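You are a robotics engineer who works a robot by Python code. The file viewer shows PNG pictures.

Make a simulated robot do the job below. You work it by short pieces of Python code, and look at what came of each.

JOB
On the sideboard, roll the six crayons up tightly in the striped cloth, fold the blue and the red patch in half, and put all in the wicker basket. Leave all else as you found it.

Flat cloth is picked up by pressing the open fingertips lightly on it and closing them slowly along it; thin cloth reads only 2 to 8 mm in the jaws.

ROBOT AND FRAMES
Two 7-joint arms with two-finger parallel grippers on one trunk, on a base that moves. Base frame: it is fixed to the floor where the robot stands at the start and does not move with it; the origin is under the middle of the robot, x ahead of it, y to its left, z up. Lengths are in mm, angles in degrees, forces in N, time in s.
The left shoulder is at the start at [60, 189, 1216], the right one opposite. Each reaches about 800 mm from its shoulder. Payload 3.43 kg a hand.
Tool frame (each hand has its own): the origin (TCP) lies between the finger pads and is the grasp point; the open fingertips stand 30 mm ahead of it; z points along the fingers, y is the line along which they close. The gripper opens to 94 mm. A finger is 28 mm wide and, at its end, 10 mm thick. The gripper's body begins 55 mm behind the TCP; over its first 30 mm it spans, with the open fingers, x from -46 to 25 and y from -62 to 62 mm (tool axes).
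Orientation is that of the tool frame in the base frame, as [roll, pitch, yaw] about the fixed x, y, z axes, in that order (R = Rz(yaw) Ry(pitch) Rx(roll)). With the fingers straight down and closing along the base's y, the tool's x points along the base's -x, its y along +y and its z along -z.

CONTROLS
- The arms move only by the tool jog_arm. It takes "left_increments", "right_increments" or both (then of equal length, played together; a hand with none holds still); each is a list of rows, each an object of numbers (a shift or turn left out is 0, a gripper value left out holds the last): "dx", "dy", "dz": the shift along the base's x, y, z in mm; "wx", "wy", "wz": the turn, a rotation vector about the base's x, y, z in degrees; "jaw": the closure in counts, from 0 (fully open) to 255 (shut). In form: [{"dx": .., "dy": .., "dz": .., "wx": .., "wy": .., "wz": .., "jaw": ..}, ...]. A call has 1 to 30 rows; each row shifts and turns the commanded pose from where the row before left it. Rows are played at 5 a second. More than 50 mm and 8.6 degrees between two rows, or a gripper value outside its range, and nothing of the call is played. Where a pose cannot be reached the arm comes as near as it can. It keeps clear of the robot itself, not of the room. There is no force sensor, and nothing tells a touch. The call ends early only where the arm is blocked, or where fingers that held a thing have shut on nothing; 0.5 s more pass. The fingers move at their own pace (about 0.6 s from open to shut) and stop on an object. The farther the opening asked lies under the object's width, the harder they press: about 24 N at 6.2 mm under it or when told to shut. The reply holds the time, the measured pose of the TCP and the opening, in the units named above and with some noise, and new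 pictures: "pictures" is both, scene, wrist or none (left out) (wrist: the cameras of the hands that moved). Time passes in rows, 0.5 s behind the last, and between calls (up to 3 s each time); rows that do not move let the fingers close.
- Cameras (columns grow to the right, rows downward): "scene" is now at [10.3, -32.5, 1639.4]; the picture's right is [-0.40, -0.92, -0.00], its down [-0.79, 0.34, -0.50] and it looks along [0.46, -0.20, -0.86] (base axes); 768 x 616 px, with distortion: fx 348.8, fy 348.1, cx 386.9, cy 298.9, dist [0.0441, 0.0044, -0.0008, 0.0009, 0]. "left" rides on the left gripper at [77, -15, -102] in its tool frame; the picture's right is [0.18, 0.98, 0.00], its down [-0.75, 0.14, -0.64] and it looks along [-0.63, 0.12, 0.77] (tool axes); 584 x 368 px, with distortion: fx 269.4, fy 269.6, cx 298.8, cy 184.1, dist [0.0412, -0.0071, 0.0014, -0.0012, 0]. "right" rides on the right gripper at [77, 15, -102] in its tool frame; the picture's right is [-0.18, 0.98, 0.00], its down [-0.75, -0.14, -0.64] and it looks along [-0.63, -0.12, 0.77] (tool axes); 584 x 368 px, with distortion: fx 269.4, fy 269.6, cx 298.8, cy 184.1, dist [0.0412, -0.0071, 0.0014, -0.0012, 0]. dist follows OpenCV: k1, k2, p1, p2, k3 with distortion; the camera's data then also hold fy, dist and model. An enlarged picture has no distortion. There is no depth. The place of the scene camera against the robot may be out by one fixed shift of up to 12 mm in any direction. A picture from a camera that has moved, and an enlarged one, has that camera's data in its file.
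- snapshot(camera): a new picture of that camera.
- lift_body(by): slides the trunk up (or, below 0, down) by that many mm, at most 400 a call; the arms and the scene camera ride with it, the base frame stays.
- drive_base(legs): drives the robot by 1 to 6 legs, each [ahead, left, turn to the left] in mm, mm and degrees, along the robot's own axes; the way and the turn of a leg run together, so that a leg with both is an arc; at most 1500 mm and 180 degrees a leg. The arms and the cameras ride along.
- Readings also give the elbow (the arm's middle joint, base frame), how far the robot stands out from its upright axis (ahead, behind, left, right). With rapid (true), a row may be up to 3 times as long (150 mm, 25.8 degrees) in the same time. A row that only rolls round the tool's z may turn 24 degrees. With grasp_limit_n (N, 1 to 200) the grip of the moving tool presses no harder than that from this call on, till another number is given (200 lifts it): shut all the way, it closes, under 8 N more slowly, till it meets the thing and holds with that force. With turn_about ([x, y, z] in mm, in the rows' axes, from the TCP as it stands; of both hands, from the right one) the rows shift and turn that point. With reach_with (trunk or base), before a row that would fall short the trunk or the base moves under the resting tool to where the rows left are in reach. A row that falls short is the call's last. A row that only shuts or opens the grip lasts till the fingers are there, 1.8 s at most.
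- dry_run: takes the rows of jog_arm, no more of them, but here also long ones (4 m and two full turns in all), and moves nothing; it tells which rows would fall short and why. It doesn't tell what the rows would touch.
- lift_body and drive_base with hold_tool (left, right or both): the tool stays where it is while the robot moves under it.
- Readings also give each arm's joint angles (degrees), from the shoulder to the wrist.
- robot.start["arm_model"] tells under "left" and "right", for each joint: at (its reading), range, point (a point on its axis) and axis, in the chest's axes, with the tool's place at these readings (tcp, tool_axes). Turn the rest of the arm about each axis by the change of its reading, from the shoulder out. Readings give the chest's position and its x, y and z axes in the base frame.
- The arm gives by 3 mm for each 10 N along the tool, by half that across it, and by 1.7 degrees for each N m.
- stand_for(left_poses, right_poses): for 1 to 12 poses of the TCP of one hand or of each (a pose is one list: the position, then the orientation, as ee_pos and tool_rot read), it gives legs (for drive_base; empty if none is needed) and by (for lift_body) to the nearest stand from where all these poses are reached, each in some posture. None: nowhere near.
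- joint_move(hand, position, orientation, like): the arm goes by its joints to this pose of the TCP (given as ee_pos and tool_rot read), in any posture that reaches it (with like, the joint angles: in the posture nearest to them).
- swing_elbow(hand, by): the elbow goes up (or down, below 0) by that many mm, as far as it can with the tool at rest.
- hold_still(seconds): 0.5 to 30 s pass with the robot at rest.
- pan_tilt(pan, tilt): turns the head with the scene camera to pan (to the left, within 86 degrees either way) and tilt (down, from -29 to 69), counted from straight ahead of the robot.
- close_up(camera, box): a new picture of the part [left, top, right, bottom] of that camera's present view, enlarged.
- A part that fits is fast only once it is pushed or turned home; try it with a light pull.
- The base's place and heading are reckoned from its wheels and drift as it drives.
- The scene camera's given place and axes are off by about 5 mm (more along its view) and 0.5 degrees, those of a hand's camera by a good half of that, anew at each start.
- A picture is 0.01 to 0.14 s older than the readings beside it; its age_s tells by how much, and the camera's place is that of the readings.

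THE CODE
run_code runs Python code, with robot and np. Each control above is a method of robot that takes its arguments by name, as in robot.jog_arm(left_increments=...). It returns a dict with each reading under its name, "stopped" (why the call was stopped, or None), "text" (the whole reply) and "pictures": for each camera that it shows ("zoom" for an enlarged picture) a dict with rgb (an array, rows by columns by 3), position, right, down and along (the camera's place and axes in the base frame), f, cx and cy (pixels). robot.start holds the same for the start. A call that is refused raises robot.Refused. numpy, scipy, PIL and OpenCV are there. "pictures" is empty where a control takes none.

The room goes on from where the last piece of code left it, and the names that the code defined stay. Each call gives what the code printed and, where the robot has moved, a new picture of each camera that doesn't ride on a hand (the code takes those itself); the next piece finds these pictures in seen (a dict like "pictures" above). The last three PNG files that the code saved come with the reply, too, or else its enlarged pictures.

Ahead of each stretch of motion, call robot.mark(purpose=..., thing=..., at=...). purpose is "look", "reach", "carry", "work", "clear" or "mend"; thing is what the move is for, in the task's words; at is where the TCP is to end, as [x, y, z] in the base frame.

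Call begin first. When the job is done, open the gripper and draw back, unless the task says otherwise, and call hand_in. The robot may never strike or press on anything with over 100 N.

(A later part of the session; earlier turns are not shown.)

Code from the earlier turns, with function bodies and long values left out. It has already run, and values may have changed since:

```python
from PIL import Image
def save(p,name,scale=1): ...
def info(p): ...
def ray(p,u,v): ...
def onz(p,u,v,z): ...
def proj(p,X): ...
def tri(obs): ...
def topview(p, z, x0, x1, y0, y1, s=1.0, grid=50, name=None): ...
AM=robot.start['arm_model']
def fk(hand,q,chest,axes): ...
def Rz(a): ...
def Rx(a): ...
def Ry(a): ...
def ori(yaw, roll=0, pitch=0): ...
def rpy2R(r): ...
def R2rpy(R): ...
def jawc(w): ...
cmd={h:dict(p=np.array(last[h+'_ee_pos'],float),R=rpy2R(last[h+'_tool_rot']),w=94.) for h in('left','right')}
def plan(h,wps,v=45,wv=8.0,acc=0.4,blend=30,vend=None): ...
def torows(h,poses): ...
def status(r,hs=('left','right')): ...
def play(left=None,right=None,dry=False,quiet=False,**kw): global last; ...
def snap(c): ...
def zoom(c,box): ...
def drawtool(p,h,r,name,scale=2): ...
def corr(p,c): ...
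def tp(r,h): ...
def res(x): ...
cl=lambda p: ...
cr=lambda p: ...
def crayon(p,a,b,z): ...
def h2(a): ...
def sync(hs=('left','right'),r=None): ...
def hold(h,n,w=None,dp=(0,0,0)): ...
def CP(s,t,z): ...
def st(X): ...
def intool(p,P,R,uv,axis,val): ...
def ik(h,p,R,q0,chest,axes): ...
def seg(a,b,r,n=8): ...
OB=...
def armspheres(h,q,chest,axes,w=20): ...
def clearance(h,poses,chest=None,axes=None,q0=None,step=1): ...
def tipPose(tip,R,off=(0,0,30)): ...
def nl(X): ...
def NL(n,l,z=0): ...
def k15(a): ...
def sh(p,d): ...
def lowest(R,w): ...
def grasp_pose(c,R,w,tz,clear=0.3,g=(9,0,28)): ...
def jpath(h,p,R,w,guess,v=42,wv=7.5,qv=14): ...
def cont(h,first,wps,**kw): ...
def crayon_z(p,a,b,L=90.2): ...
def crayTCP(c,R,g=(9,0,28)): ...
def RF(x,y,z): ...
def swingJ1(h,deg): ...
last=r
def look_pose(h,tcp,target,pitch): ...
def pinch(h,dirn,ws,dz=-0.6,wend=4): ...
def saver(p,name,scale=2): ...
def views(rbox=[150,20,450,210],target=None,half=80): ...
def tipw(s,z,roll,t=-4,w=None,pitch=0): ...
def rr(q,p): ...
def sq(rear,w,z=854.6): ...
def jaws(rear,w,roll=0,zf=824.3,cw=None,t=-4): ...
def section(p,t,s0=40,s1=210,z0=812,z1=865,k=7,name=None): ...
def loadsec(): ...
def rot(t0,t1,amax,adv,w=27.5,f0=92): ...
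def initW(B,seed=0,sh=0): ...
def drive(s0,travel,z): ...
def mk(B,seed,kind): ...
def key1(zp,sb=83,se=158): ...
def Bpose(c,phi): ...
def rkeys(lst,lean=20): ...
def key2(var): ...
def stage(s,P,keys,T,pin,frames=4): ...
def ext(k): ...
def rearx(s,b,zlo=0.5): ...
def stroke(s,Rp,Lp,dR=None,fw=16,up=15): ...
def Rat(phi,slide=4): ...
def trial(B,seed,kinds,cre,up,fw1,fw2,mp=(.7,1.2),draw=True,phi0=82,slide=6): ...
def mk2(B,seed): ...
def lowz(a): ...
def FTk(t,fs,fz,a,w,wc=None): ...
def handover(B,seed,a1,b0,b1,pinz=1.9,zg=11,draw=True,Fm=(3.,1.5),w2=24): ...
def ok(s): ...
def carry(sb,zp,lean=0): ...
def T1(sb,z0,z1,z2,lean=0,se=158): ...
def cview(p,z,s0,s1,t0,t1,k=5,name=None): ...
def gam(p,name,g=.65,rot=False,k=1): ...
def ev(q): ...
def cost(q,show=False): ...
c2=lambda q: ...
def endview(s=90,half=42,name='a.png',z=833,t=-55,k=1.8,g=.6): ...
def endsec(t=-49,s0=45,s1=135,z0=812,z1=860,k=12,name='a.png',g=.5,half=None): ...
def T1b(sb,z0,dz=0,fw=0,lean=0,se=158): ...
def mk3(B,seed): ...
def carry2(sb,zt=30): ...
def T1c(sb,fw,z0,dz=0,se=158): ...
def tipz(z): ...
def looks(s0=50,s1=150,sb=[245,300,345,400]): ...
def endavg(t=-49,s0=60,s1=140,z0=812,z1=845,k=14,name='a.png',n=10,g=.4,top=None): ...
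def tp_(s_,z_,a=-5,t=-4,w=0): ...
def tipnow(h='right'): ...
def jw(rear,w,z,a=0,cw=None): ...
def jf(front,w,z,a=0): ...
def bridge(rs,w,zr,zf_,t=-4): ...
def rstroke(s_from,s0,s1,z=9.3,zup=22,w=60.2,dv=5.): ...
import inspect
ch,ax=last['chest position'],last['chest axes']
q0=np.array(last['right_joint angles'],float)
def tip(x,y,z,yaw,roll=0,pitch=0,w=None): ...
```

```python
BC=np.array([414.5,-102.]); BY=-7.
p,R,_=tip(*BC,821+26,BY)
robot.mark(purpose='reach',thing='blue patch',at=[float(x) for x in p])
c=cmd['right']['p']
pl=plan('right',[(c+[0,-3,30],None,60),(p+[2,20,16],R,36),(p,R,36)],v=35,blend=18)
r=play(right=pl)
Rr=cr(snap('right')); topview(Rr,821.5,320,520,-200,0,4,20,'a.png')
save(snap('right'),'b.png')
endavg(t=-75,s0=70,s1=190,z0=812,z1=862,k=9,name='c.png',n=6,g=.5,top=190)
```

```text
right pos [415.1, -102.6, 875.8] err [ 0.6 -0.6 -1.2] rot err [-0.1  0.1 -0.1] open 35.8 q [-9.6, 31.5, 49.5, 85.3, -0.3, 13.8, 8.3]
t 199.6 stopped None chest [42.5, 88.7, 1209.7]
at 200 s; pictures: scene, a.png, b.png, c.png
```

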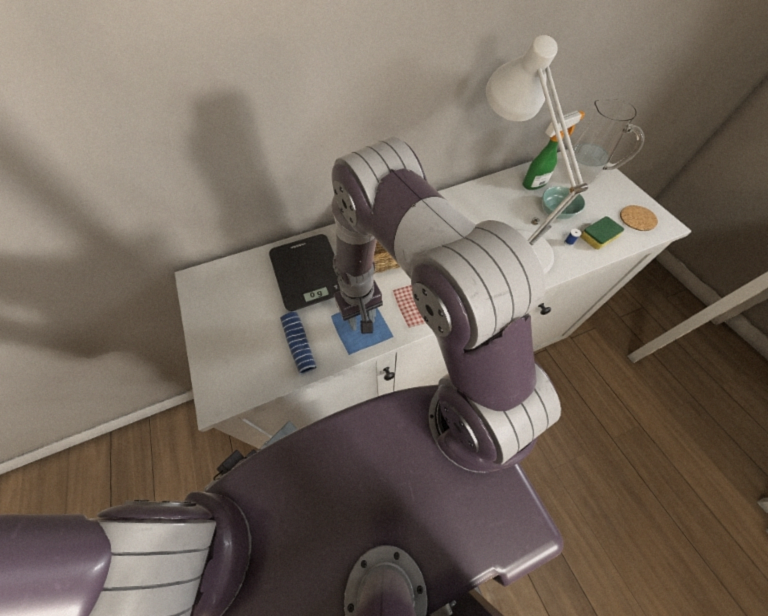

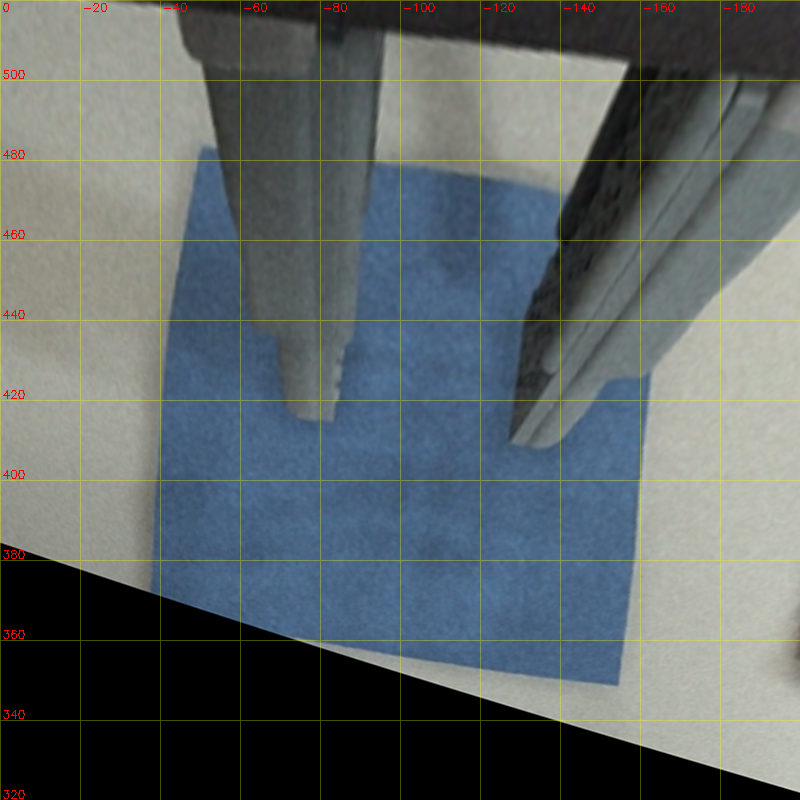

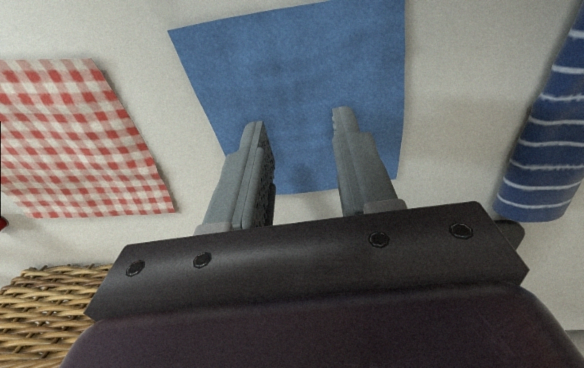

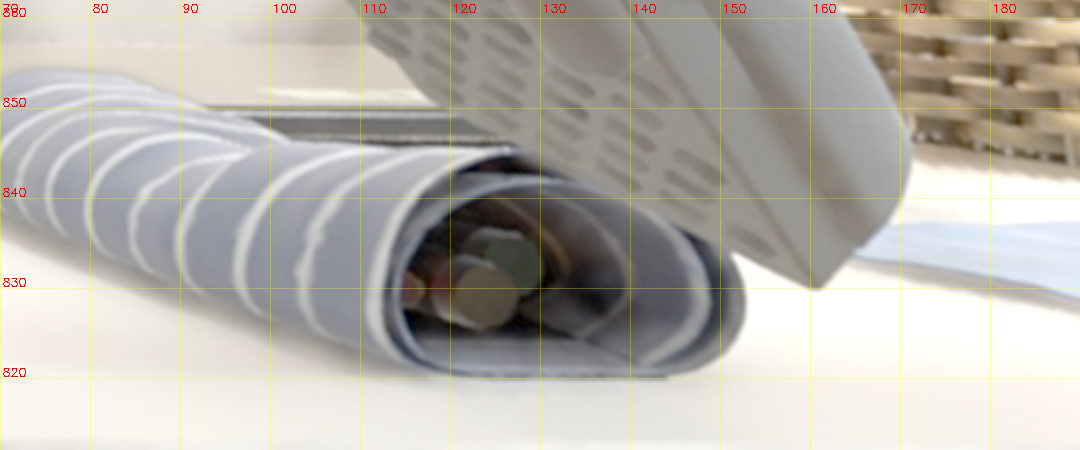

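```python
BC=np.array([415.,-100.8])
p,R,_=tip(*BC,821.3,BY)
robot.mark(purpose='reach',thing='blue patch',at=[float(x) for x in p])
pl=[(p+[0,0,d],R,36) for d in (19,11,5,2,0.5,0)]
r=play(right=pl,grasp_limit_n=10)
print(tipnow())
```

```text
right pos [415.3, -101.7, 851.7] err [ 0.3 -0.9  0.4] rot err [-0.1  0.2 -0.1] open 35.8 q [-9.7, 36.0, 50.0, 82.2, -0.2, 11.9, 8.3]
t 200.8 stopped None chest [42.4, 88.9, 1209.8]
[292.6 -17.8   0.9]
at 201 s; pictures: scene
```

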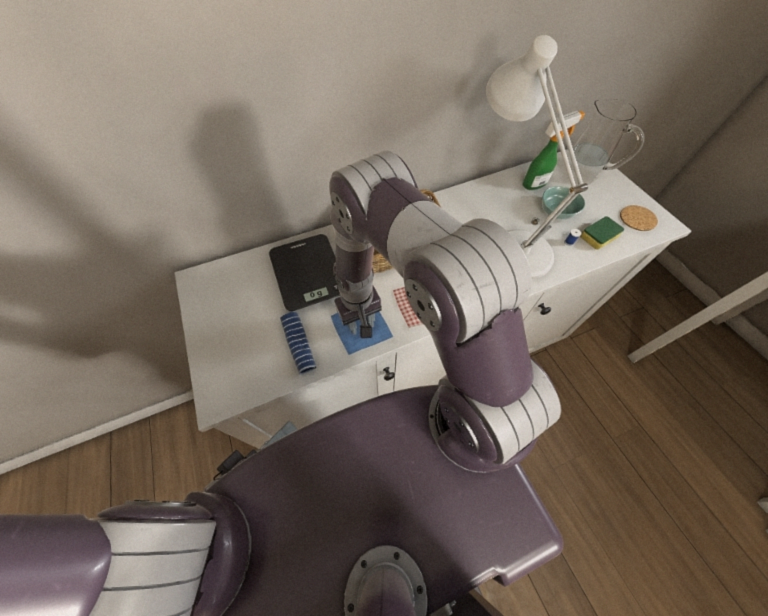

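```python
robot.mark(purpose='work',thing='blue patch: fold in half',at=[float(x) for x in cmd['right']['p']])
r=play(right=pinch('right',[0,0,0],[32,28,24,20,16,12],dz=-0.4),grasp_limit_n=10)
Rr=cr(snap('right')); topview(Rr,821.5,320,520,-200,0,4,20,'a.png')
def lview(X,hw=45,name='c.png',g=.7):
    L_=cl(snap('left')); c=proj(L_,np.array([X],float))[0]
    box=[max(0,c[0]-hw),max(0,c[1]-hw),min(584,c[0]+hw),min(368,c[1]+hw)]
    Z=cl(zoom('left',box)); up=np.array([0,0,1.]); a=np.degrees(np.arctan2(up@np.array(Z['right']),-up@np.array(Z['down'])))
    im=Image.fromarray((255*(Z['rgb']/255.)**g).astype(np.uint8)).rotate(a,Image.BICUBIC,expand=False); im.save(name); return Z
lview([415,-101,840],50,'c.png',1.2)
def sview(X,hw=45,name='b.png'):
    S=snap('scene'); c=proj(S,np.array([X],float))[0]; Z=zoom('scene',[c[0]-hw,c[1]-hw*.8,c[0]+hw,c[1]+hw*.8]); save(Z,name); return Z
sview([415,-95,830])
```

```text
right pos [415.2, -101.4, 851.6] err [ 0.2 -0.6  0.7] rot err [-0.1 -0.2 -0.2] open 2.2 q [-9.8, 35.8, 50.2, 82.4, -0.2, 11.4, 8.4]
t 208.6 stopped None chest [42.4, 88.9, 1209.7]
at 209 s; pictures: scene, a.png, c.png, b.png
```

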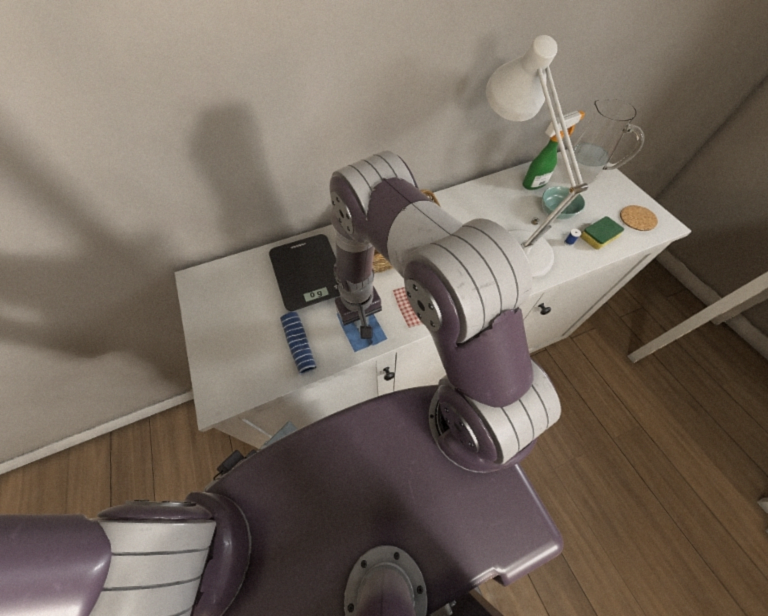

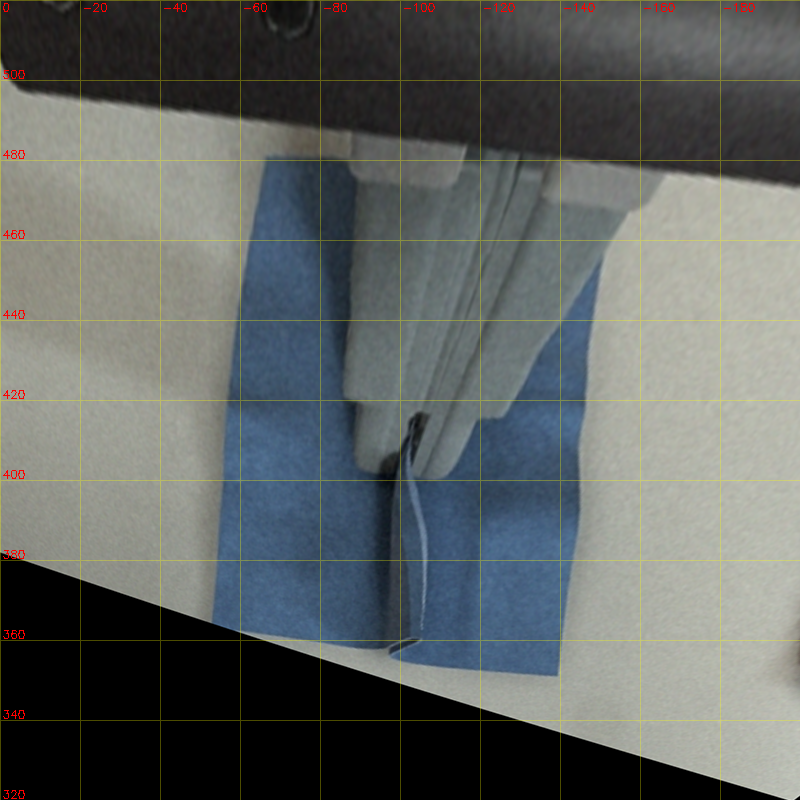

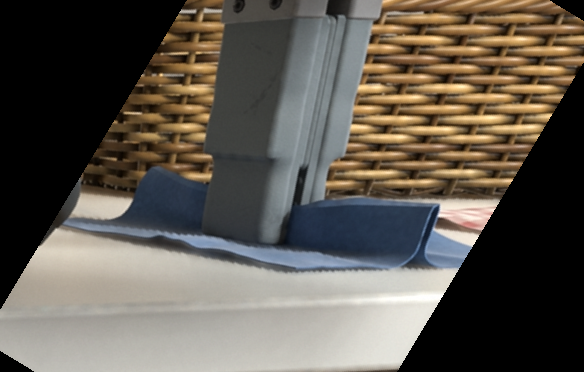

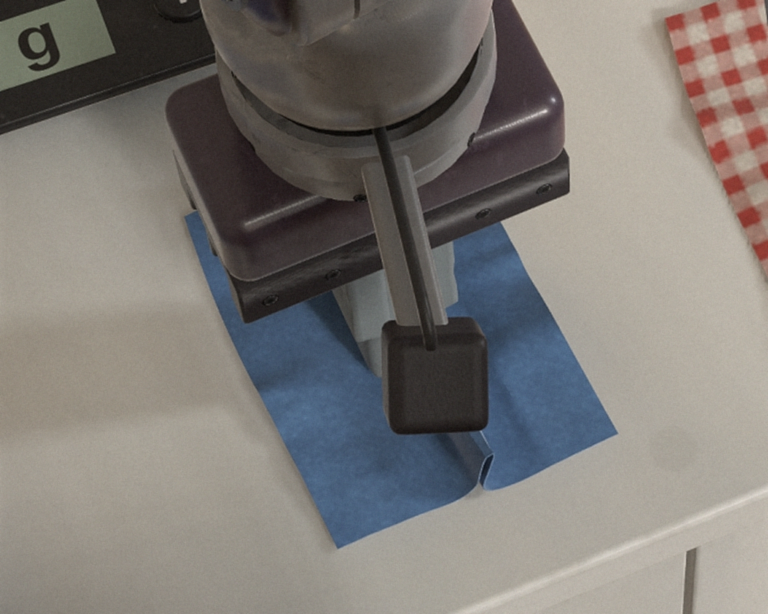

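```python
def lat(c,yaw,u,z,roll,w=0,a=0):
    """tip pose u mm to the right of c (across the fold), z above the table"""
    y=np.radians(yaw); X=np.array(c)+u*np.array([np.sin(y),-np.cos(y)])+a*np.array([np.cos(y),np.sin(y)])
    return tip(X[0],X[1],820.8+z,yaw,roll,0,w)
wp=[lat(BC,BY,0,22,0),lat(BC,BY,-4,45,14),lat(BC,BY,-10,56,38)]
robot.mark(purpose='work',thing='blue patch: fold in half',at=[float(x) for x in wp[-1][0]])
pl=plan('right',wp,v=16,wv=6,blend=8); print(len(pl))
r=play(right=pl)
lview([415,-91,855],55,'c.png',1.2); sview([415,-95,850]); gam(snap('right'),'a.png',.8,180,1.5) if False else save(snap('right'),'a.png',1.5)
```

```text
10
right pos [413.8, -110.9, 899.2] err [-0.2 -1.7 -1.2] rot err [ 0.1  0.2 -0.2] open 2.2 q [12.8, 28.1, 66.9, 66.1, 56.1, 46.1, -63.9]
t 211.1 stopped None chest [42.5, 88.4, 1214.1]
at 211 s; pictures: scene, c.png, b.png, a.png
```

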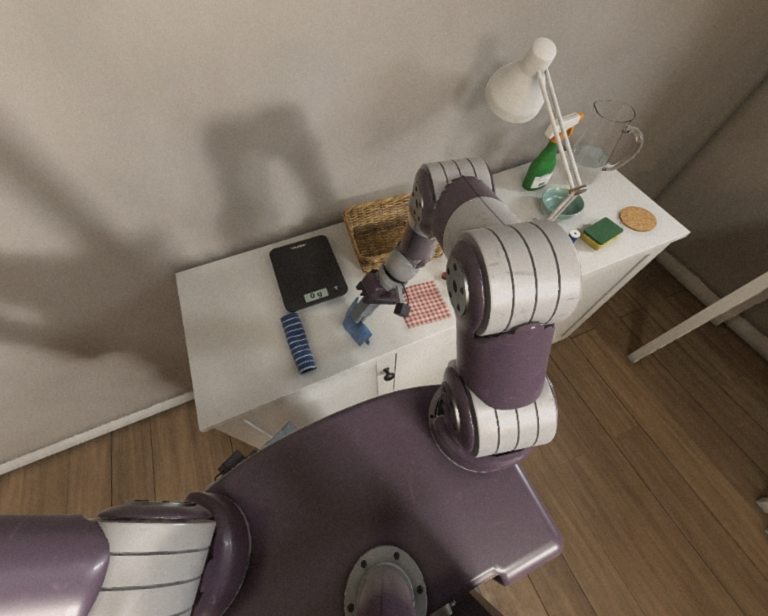

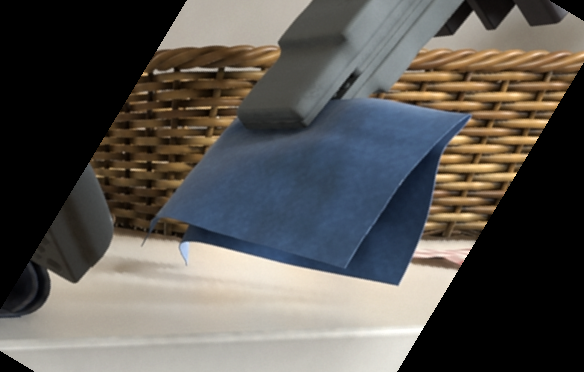

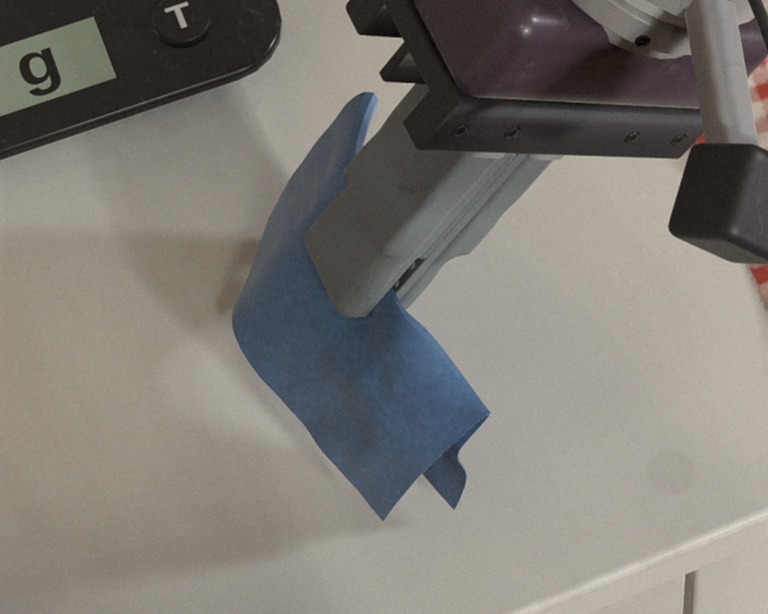

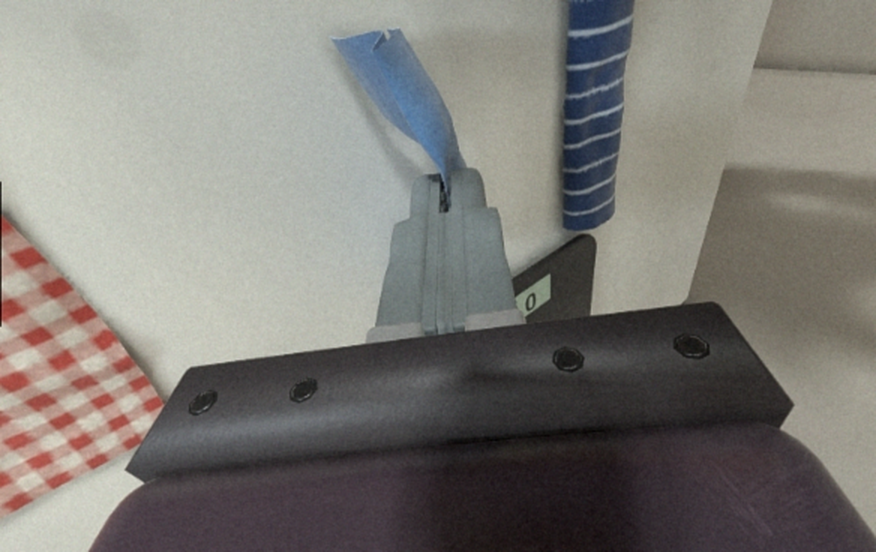

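```python
wp=[lat(BC,BY,-2,44,40),lat(BC,BY,16,32,42),lat(BC,BY,36,17,42),lat(BC,BY,48,9,42)]
robot.mark(purpose='work',thing='blue patch: fold in half',at=[float(x) for x in wp[-1][0]])
pl=plan('right',wp,v=9,wv=6,blend=6); print(len(pl))
r=play(right=pl)
lview([412,-125,835],50,'c.png',1.2); sview([412,-125,830]); save(snap('right'),'a.png',1.5)
```

```text
11
right pos [407.0, -169.3, 851.7] err [ 0.3 -0.9 -0.4] rot err [ 0.1  0.5 -0. ] open 2.2 q [23.0, 44.8, 61.6, 54.6, 49.7, 52.5, -67.5]
t 214.7 stopped None chest [42.5, 88.1, 1214.1]
at 215 s; pictures: scene, c.png, b.png, a.png
```

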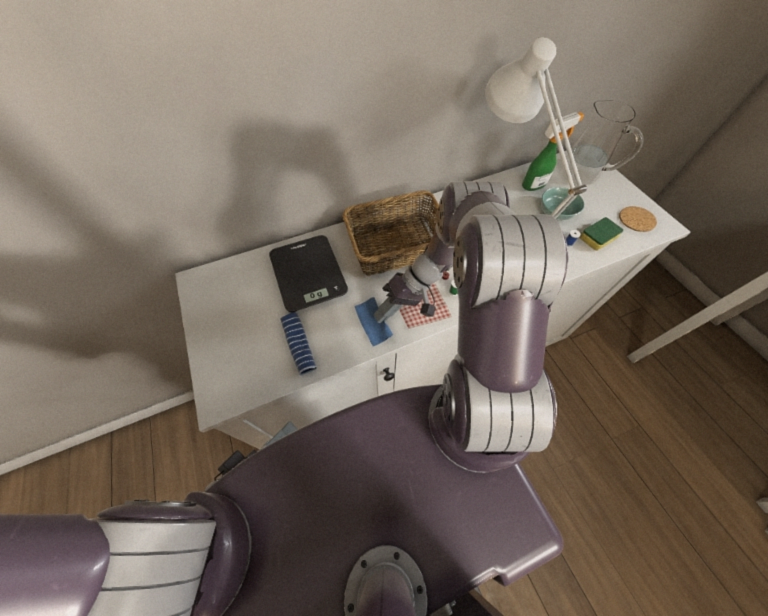

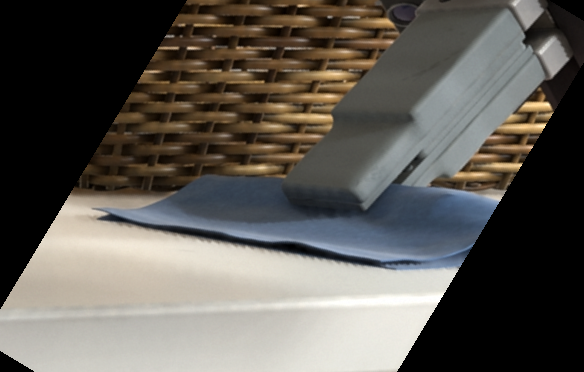

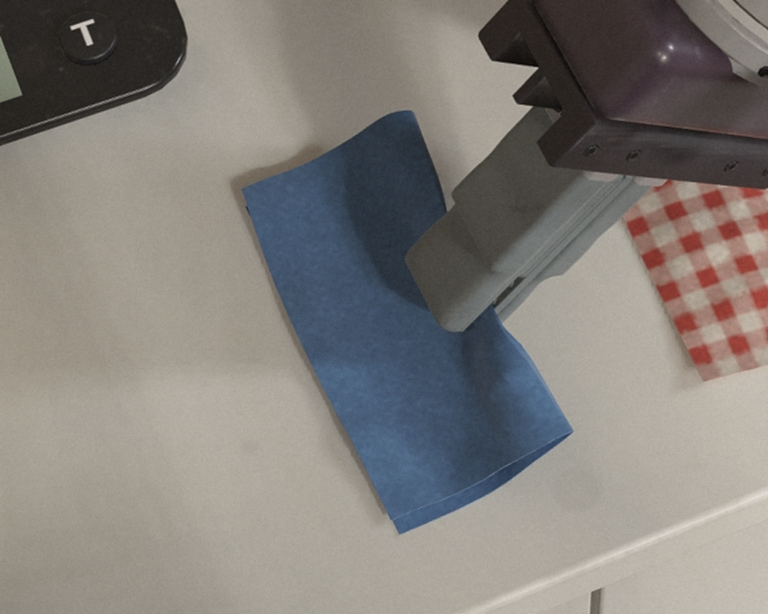

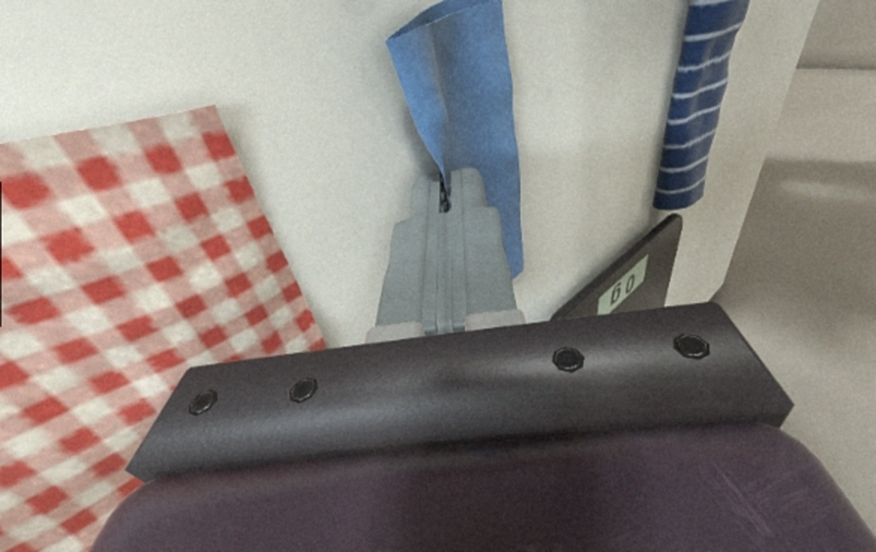

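```python
Rr=cr(snap('right')); topview(Rr,822,290,490,-370,-170,4,20,'a.png')
S=snap('scene'); c=proj(S,np.array([[395,-270,822.]]))[0]; Z=zoom('scene',[c[0]-60,c[1]-48,c[0]+60,c[1]+48]); topview(Z,822,290,510,-410,-170,3.5,20,'b.png')
c=proj(S,np.array([[589,-320,880.]]))[0]; ZB=zoom('scene',[c[0]-65,c[1]-52,c[0]+65,c[1]+52]); save(ZB,'c.png')
```

```text
at 215 s; pictures: a.png, b.png, c.png
```

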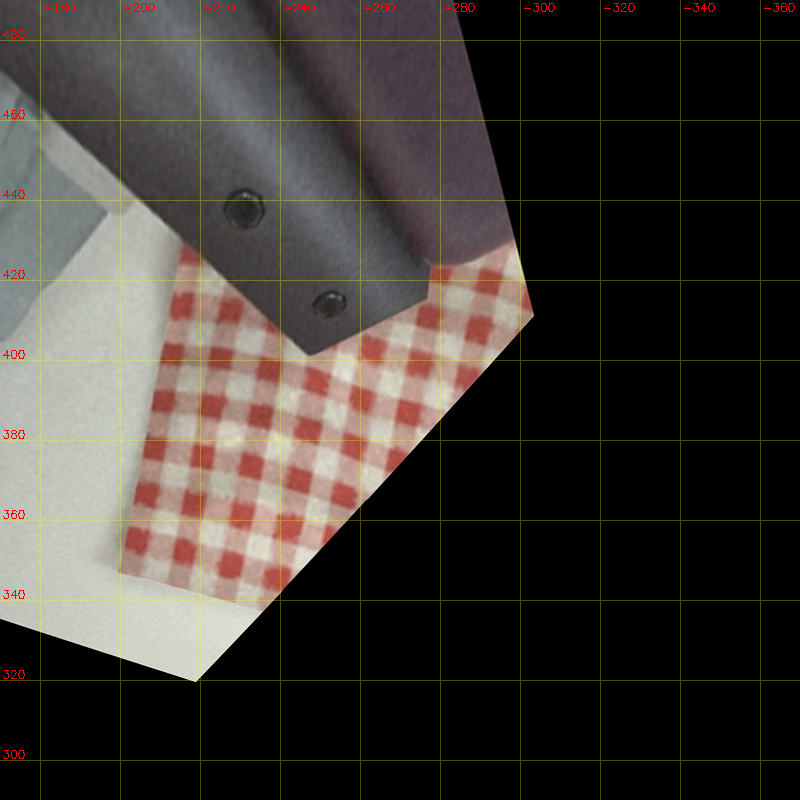

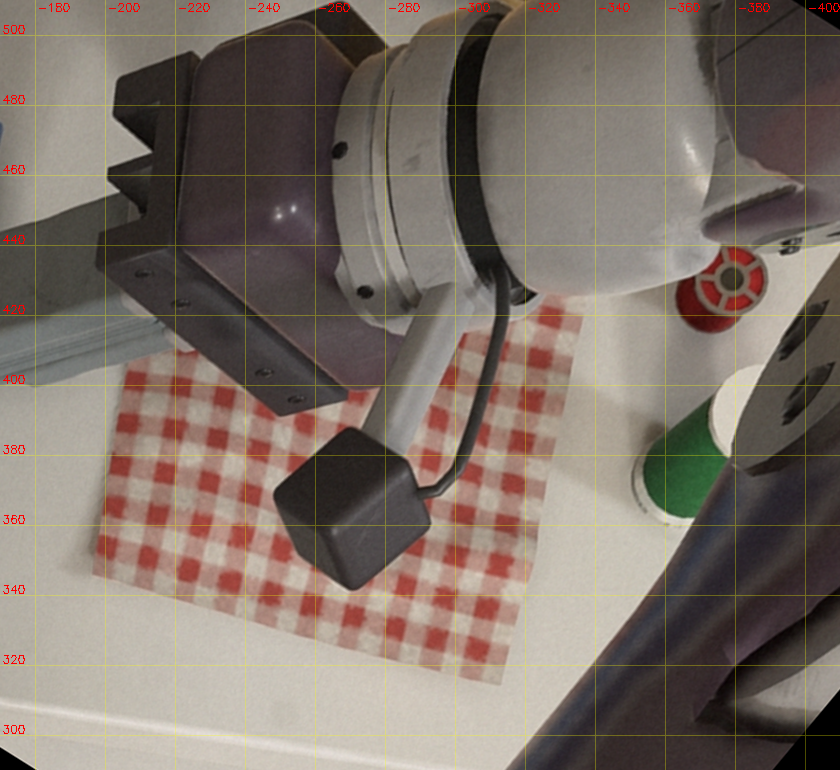

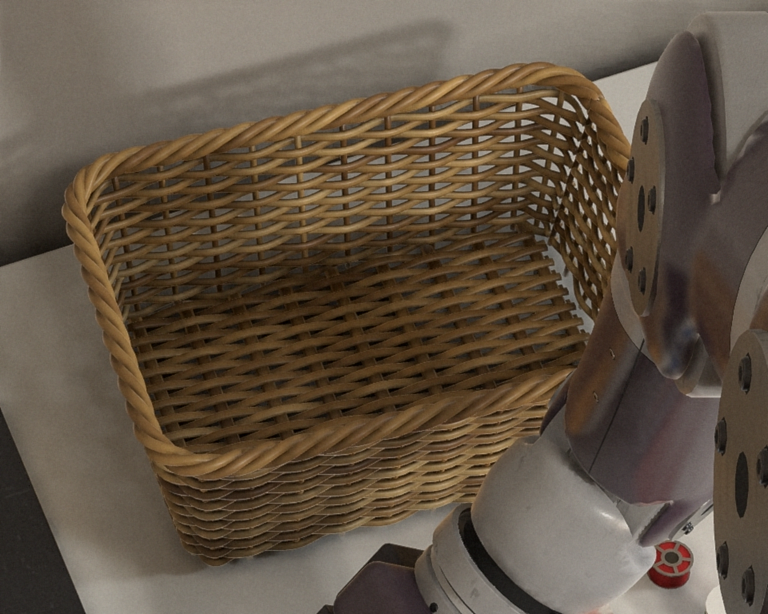

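```python
for nm,u,v,z in [('floor FL',128,324,826),('floor FR',550,236,826),('floor R near',590,335,826),('base NL',192,556,822),('base N',215,565,822),('base N mid',430,517,822),('base N r',478,500,822)]: print(nm,np.round(onz(ZB,u,v,z)))
a=topview(ZB,826,480,720,-480,-170,3,20,'a.png'); b=topview(ZB,918,440,740,-490,-150,2.6,20,'b.png')
```

```text
floor FL [ 691. -229.  826.]
floor FR [ 626. -446.  826.]
floor R near [ 560. -424.  826.]
base NL [ 553. -186.  822.]
base N [ 542. -192.  822.]
base N mid [ 511. -294.  822.]
base N r [ 507. -320.  822.]
at 215 s; pictures: a.png, b.png
```

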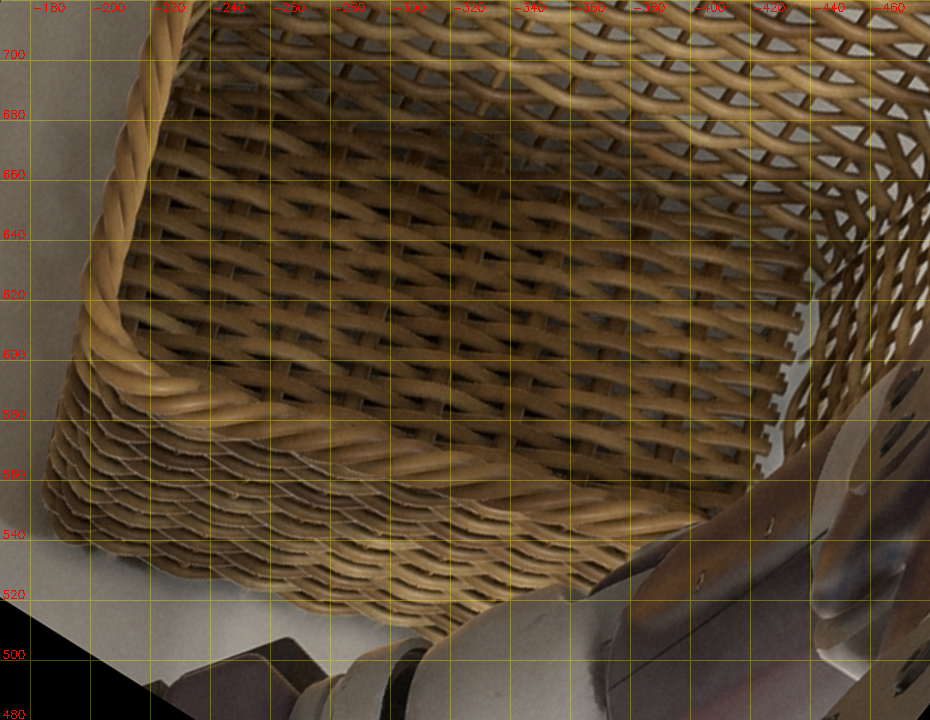

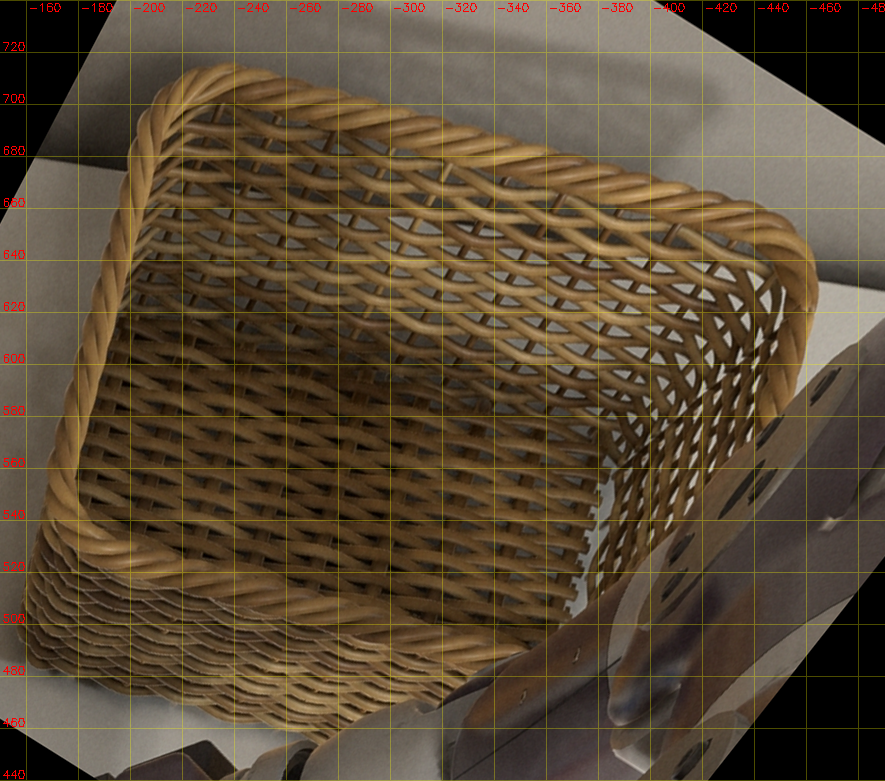

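```python
KC=np.array([590.,-322.]); KY=-13.5; KA=np.array([np.cos(np.radians(KY)),np.sin(np.radians(KY))]); KU=np.array([KA[1],-KA[0]])
def kp(a,u,h,yaw,roll=0,pitch=0,w=0):
    X=KC+a*KA+u*KU; return tip(X[0],X[1],826+h,yaw,roll,pitch,w)
ch0,ax=np.array(last['chest position']),last['chest axes']; q0=np.array([10,40,48,78,0,15,-14.])
hd=np.radians(-8.9); F=np.array([np.cos(hd),np.sin(hd),0]); Lf=np.array([-np.sin(hd),np.cos(hd),0])
tests={'blue low':kp(0,-62,8,KY,35,-8),'blue low0':kp(0,-62,8,KY,35,0),'blue mid':kp(0,-95,50,KY,25,0),'blue hi':kp(-20,-60,165,KY,15,-15),'red low':kp(12,30,7,KY-90,24),'red hi':kp(0,30,165,KY-90,20),'roll low':kp(-33,32,2,KY-90,0),'roll hi':kp(-50,32,150,KY-90,0),'roll pick':tip(453,51,823,-9),'red pinch':tip(392,-272,821,-13),'red lay':tip(398,-245,829,-13,38),'red layL':tip(398,-255,829,-13,-38),'blue re':tip(408,-150,824,-7,20)}
for d in (0,120,170,220):
    ch=ch0+F*(12 if d else 0)-Lf*d; print('shift',d)
    o=[]
    for nm,(p,R,_) in tests.items():
        q,e=ik('right',p,R,q0,ch,ax); o.append(f"{nm}: e{e:.0f} J6 {q[5]:.0f} J3 {q[2]:.0f}")
    print('  ',' | '.join(o))
S_=armspheres('left',np.array(last['left_joint angles']),ch0,ax,94)
nn=np.array([np.cos(np.radians(-8.7)),np.sin(np.radians(-8.7)),0])
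print(sorted([(round(float(s[0]@nn+s[1])),round(float(s[0][2]))) for s in S_])[-8:])
print(last['text'])
```

```text
shift 0
   blue low: e7 J6 55 J3 -10 | blue low0: e30 J6 55 J3 -12 | blue mid: e10 J6 55 J3 -11 | blue hi: e0 J6 39 J3 34 | red low: e0 J6 13 J3 24 | red hi: e0 J6 30 J3 27 | roll low: e0 J6 48 J3 17 | roll hi: e0 J6 54 J3 23 | roll pick: e0 J6 23 J3 41 | red pinch: e0 J6 14 J3 48 | red lay: e0 J6 52 J3 48 | red layL: e0 J6 45 J3 71 | blue re: e0 J6 29 J3 67
shift 120
   blue low: e0 J6 48 J3 30 | blue low0: e3 J6 55 J3 -6 | blue mid: e0 J6 52 J3 20 | blue hi: e0 J6 31 J3 38 | red low: e0 J6 0 J3 15 | red hi: e0 J6 24 J3 35 | roll low: e0 J6 39 J3 26 | roll hi: e0 J6 48 J3 29 | roll pick: e0 J6 34 J3 31 | red pinch: e0 J6 9 J3 51 | red lay: e0 J6 44 J3 70 | red layL: e0 J6 50 J3 57 | blue re: e0 J6 26 J3 78
shift 170
   blue low: e0 J6 44 J3 33 | blue low0: e0 J6 55 J3 17 | blue mid: e0 J6 50 J3 20 | blue hi: e0 J6 29 J3 37 | red low: e1 J6 -3 J3 8 | red hi: e0 J6 24 J3 39 | roll low: e0 J6 39 J3 26 | roll hi: e0 J6 47 J3 29 | roll pick: e0 J6 42 J3 23 | red pinch: e0 J6 10 J3 51 | red lay: e0 J6 42 J3 77 | red layL: e0 J6 53 J3 49 | blue re: e0 J6 24 J3 77
shift 220
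   blue low: e0 J6 41 J3 35 | blue low0: e0 J6 52 J3 19 | blue mid: e0 J6 49 J3 18 | blue hi: e0 J6 28 J3 34 | red low: e1 J6 -5 J3 4 | red hi: e0 J6 26 J3 41 | roll low: e0 J6 40 J3 26 | roll hi: e0 J6 48 J3 29 | roll pick: e0 J6 53 J3 10 | red pinch: e0 J6 12 J3 50 | red lay: e0 J6 40 J3 82 | red layL: e0 J6 55 J3 27 | blue re: e0 J6 23 J3 72
[(241, 1195), (246, 882), (247, 922), (248, 799), (248, 843), (248, 883), (261, 866), (263, 783)]
t: 214.7
left_ee_pos: [272.7, 195.6, 834.4]
left_tool_rot: [-125.3, 20.3, -164.0]
left_opening: 93.6
left_joint angles: [63.5, 44.7, 87.1, 79.2, 88.1, 49.8, -152.1]
left_elbow: [249.0, 435.1, 1196.1]
right_ee_pos: [407.0, -169.3, 851.7]
right_tool_rot: [138.0, -0.5, 173.0]
right_opening: 2.2
right_joint angles: [23.0, 44.8, 61.6, 54.6, 49.7, 52.5, -67.5]
right_elbow: [288.0, -242.0, 1249.0]
right joints allow a turn about the tool's z of: [250.0, -110.0]
trunk travel left (down, up): [-788.0, 202.0]
robot x, y, heading: [41.5, 86.3, -8.9]
stands out: [450.0, 230.0, 450.0, 400.0]
chest position: [42.5, 88.1, 1214.1]
chest axes: [[0.9882, -0.1532, -0.0011], [0.1532, 0.9882, -0.0001], [0.0011, -0.0001, 1.0]]
head pan, tilt: [-23.3, 59.6]
at 215 s; pictures: none, as the robot has not moved
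```

```python
RC=np.array([391.6,-271.7]); RY=-13.3
def openfix(ws,side=1,w0=2.2):
    """open, keeping the lower finger in place (side=+1: TCP moves along tool +y)"""
    p,R=cmd['right']['p'],cmd['right']['R']; return [(p+side*R[:,1]*(w-w0)/2,R,w) for w in ws]
print(np.round(cmd['right']['R'][:,1],2))
op=openfix([13,18]); op=[(op[0][0]+[0,0,1],op[0][1],13),(op[1][0]+[0,0,1],op[1][1],18)]
hov=lat(RC,RY,0,26,0,36)
robot.mark(purpose='clear',thing='blue patch',at=[float(x) for x in lat(BC,BY,66,26,42,18)[0]])
r=play(right=op,quiet=True)
robot.mark(purpose='reach',thing='red patch',at=[float(x) for x in hov[0]])
pl=plan('right',[lat(BC,BY,56,19,42,18),lat(BC,BY,74,32,38,20),lat(RC,RY,-20,40,6,36),hov],v=20,wv=6.5,blend=10); print(len(pl))
r=play(right=pl)
Rr=cr(snap('right')); topview(Rr,822,290,490,-370,-170,4,20,'a.png'); lview([412,-125,830],50,'c.png',1.2); sview([412,-135,830])
```

```text
[0.1 0.7 0.7]
10
right pos [391.3, -272.5, 876.4] err [-0.3 -0.8 -0.4] rot err [ 0.2  0.1 -0.5] open 35.5 q [18.6, 30.0, 56.5, 74.8, 0.6, 19.0, -14.2]
t 217.8 stopped None chest [42.4, 88.1, 1214.1]
at 218 s; pictures: scene, a.png, c.png, b.png
```

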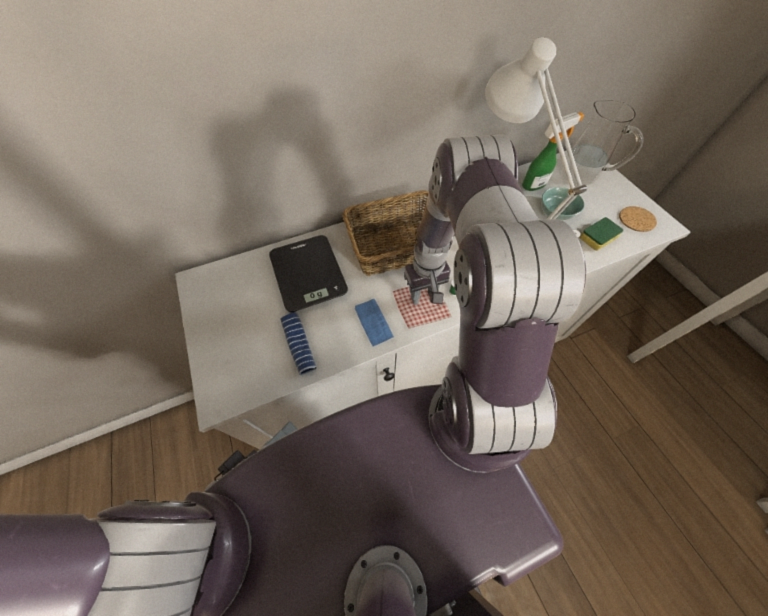

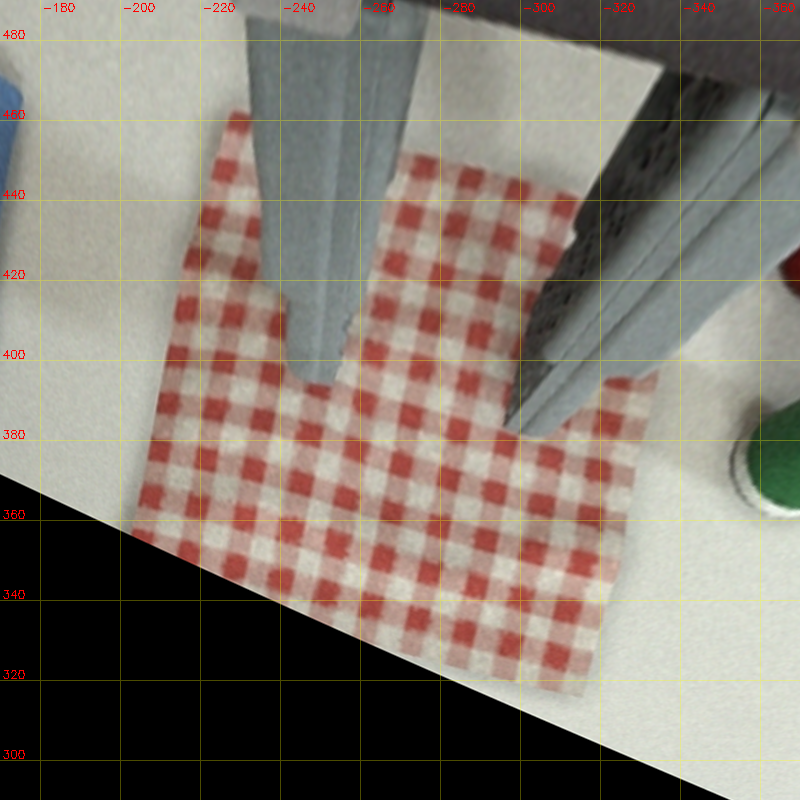

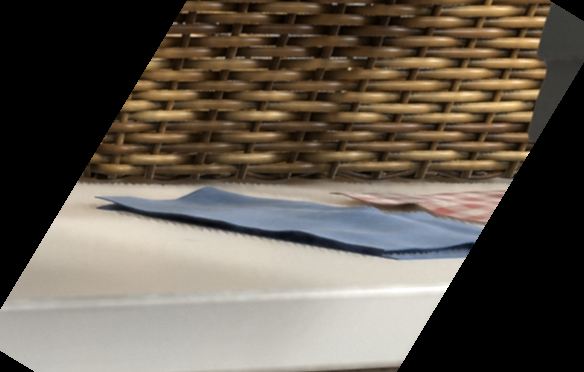

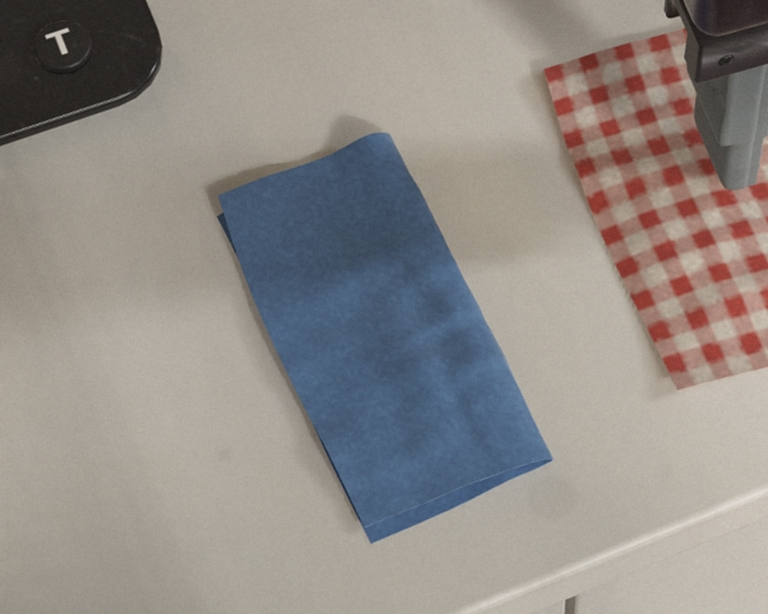

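```python
RC=np.array([390.,-270.7]); RY=-14.3
p,R,_=tip(*RC,821.0,RY)
robot.mark(purpose='reach',thing='red patch',at=[float(x) for x in p])
pl=[(p+[0,0,d],R,36) for d in (19,11,5,2,0.5,0)]
r=play(right=pl,grasp_limit_n=10)
```

```text
right pos [390.4, -270.9, 851.6] err [ 0.4 -0.2  0.6] rot err [-0.   0.  -0.3] open 35.5 q [18.4, 34.4, 57.1, 72.1, 0.0, 16.5, -12.6]
t 219.2 stopped None chest [42.3, 88.3, 1214.1]
at 219 s; pictures: scene
```

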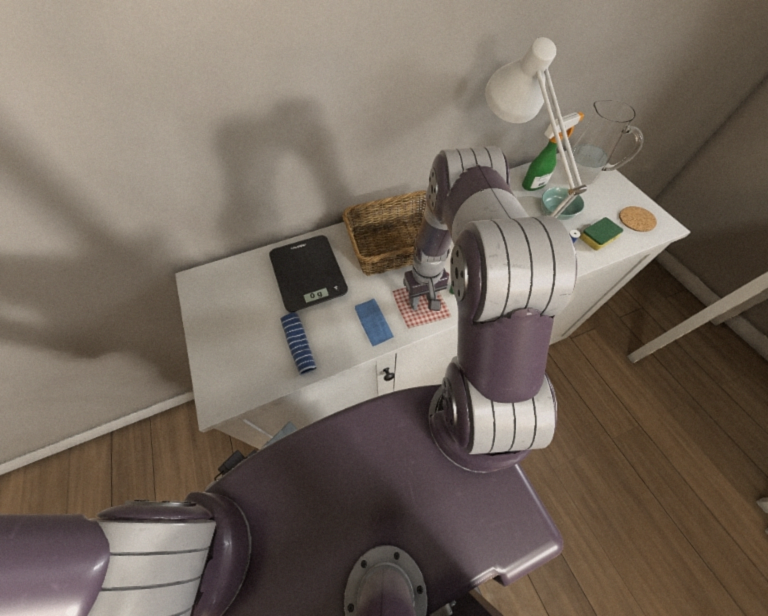

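```python
robot.mark(purpose='work',thing='red patch: fold in half',at=[float(x) for x in cmd['right']['p']])
r=play(right=pinch('right',[0,0,0],[32,28,24,20,16,12],dz=-0.6)[:-1],grasp_limit_n=10)
Rr=cr(snap('right')); topview(Rr,822,290,490,-370,-170,4,20,'a.png'); sview([395,-265,830])
S=snap('scene'); c=proj(S,np.array([[400,-365,840.]]))[0]; print(c); save(snap('right'),'c.png',1.5)
```

```text
right pos [390.0, -270.8, 851.4] err [ 0.  -0.1  1. ] rot err [-0.1 -0.2 -0.4] open 2.2 q [18.4, 34.2, 57.3, 72.3, -0.2, 16.0, -12.4]
t 227.2 stopped None chest [42.2, 88.6, 1214.1]
[449.3 280.8]
at 227 s; pictures: scene, a.png, b.png, c.png
```

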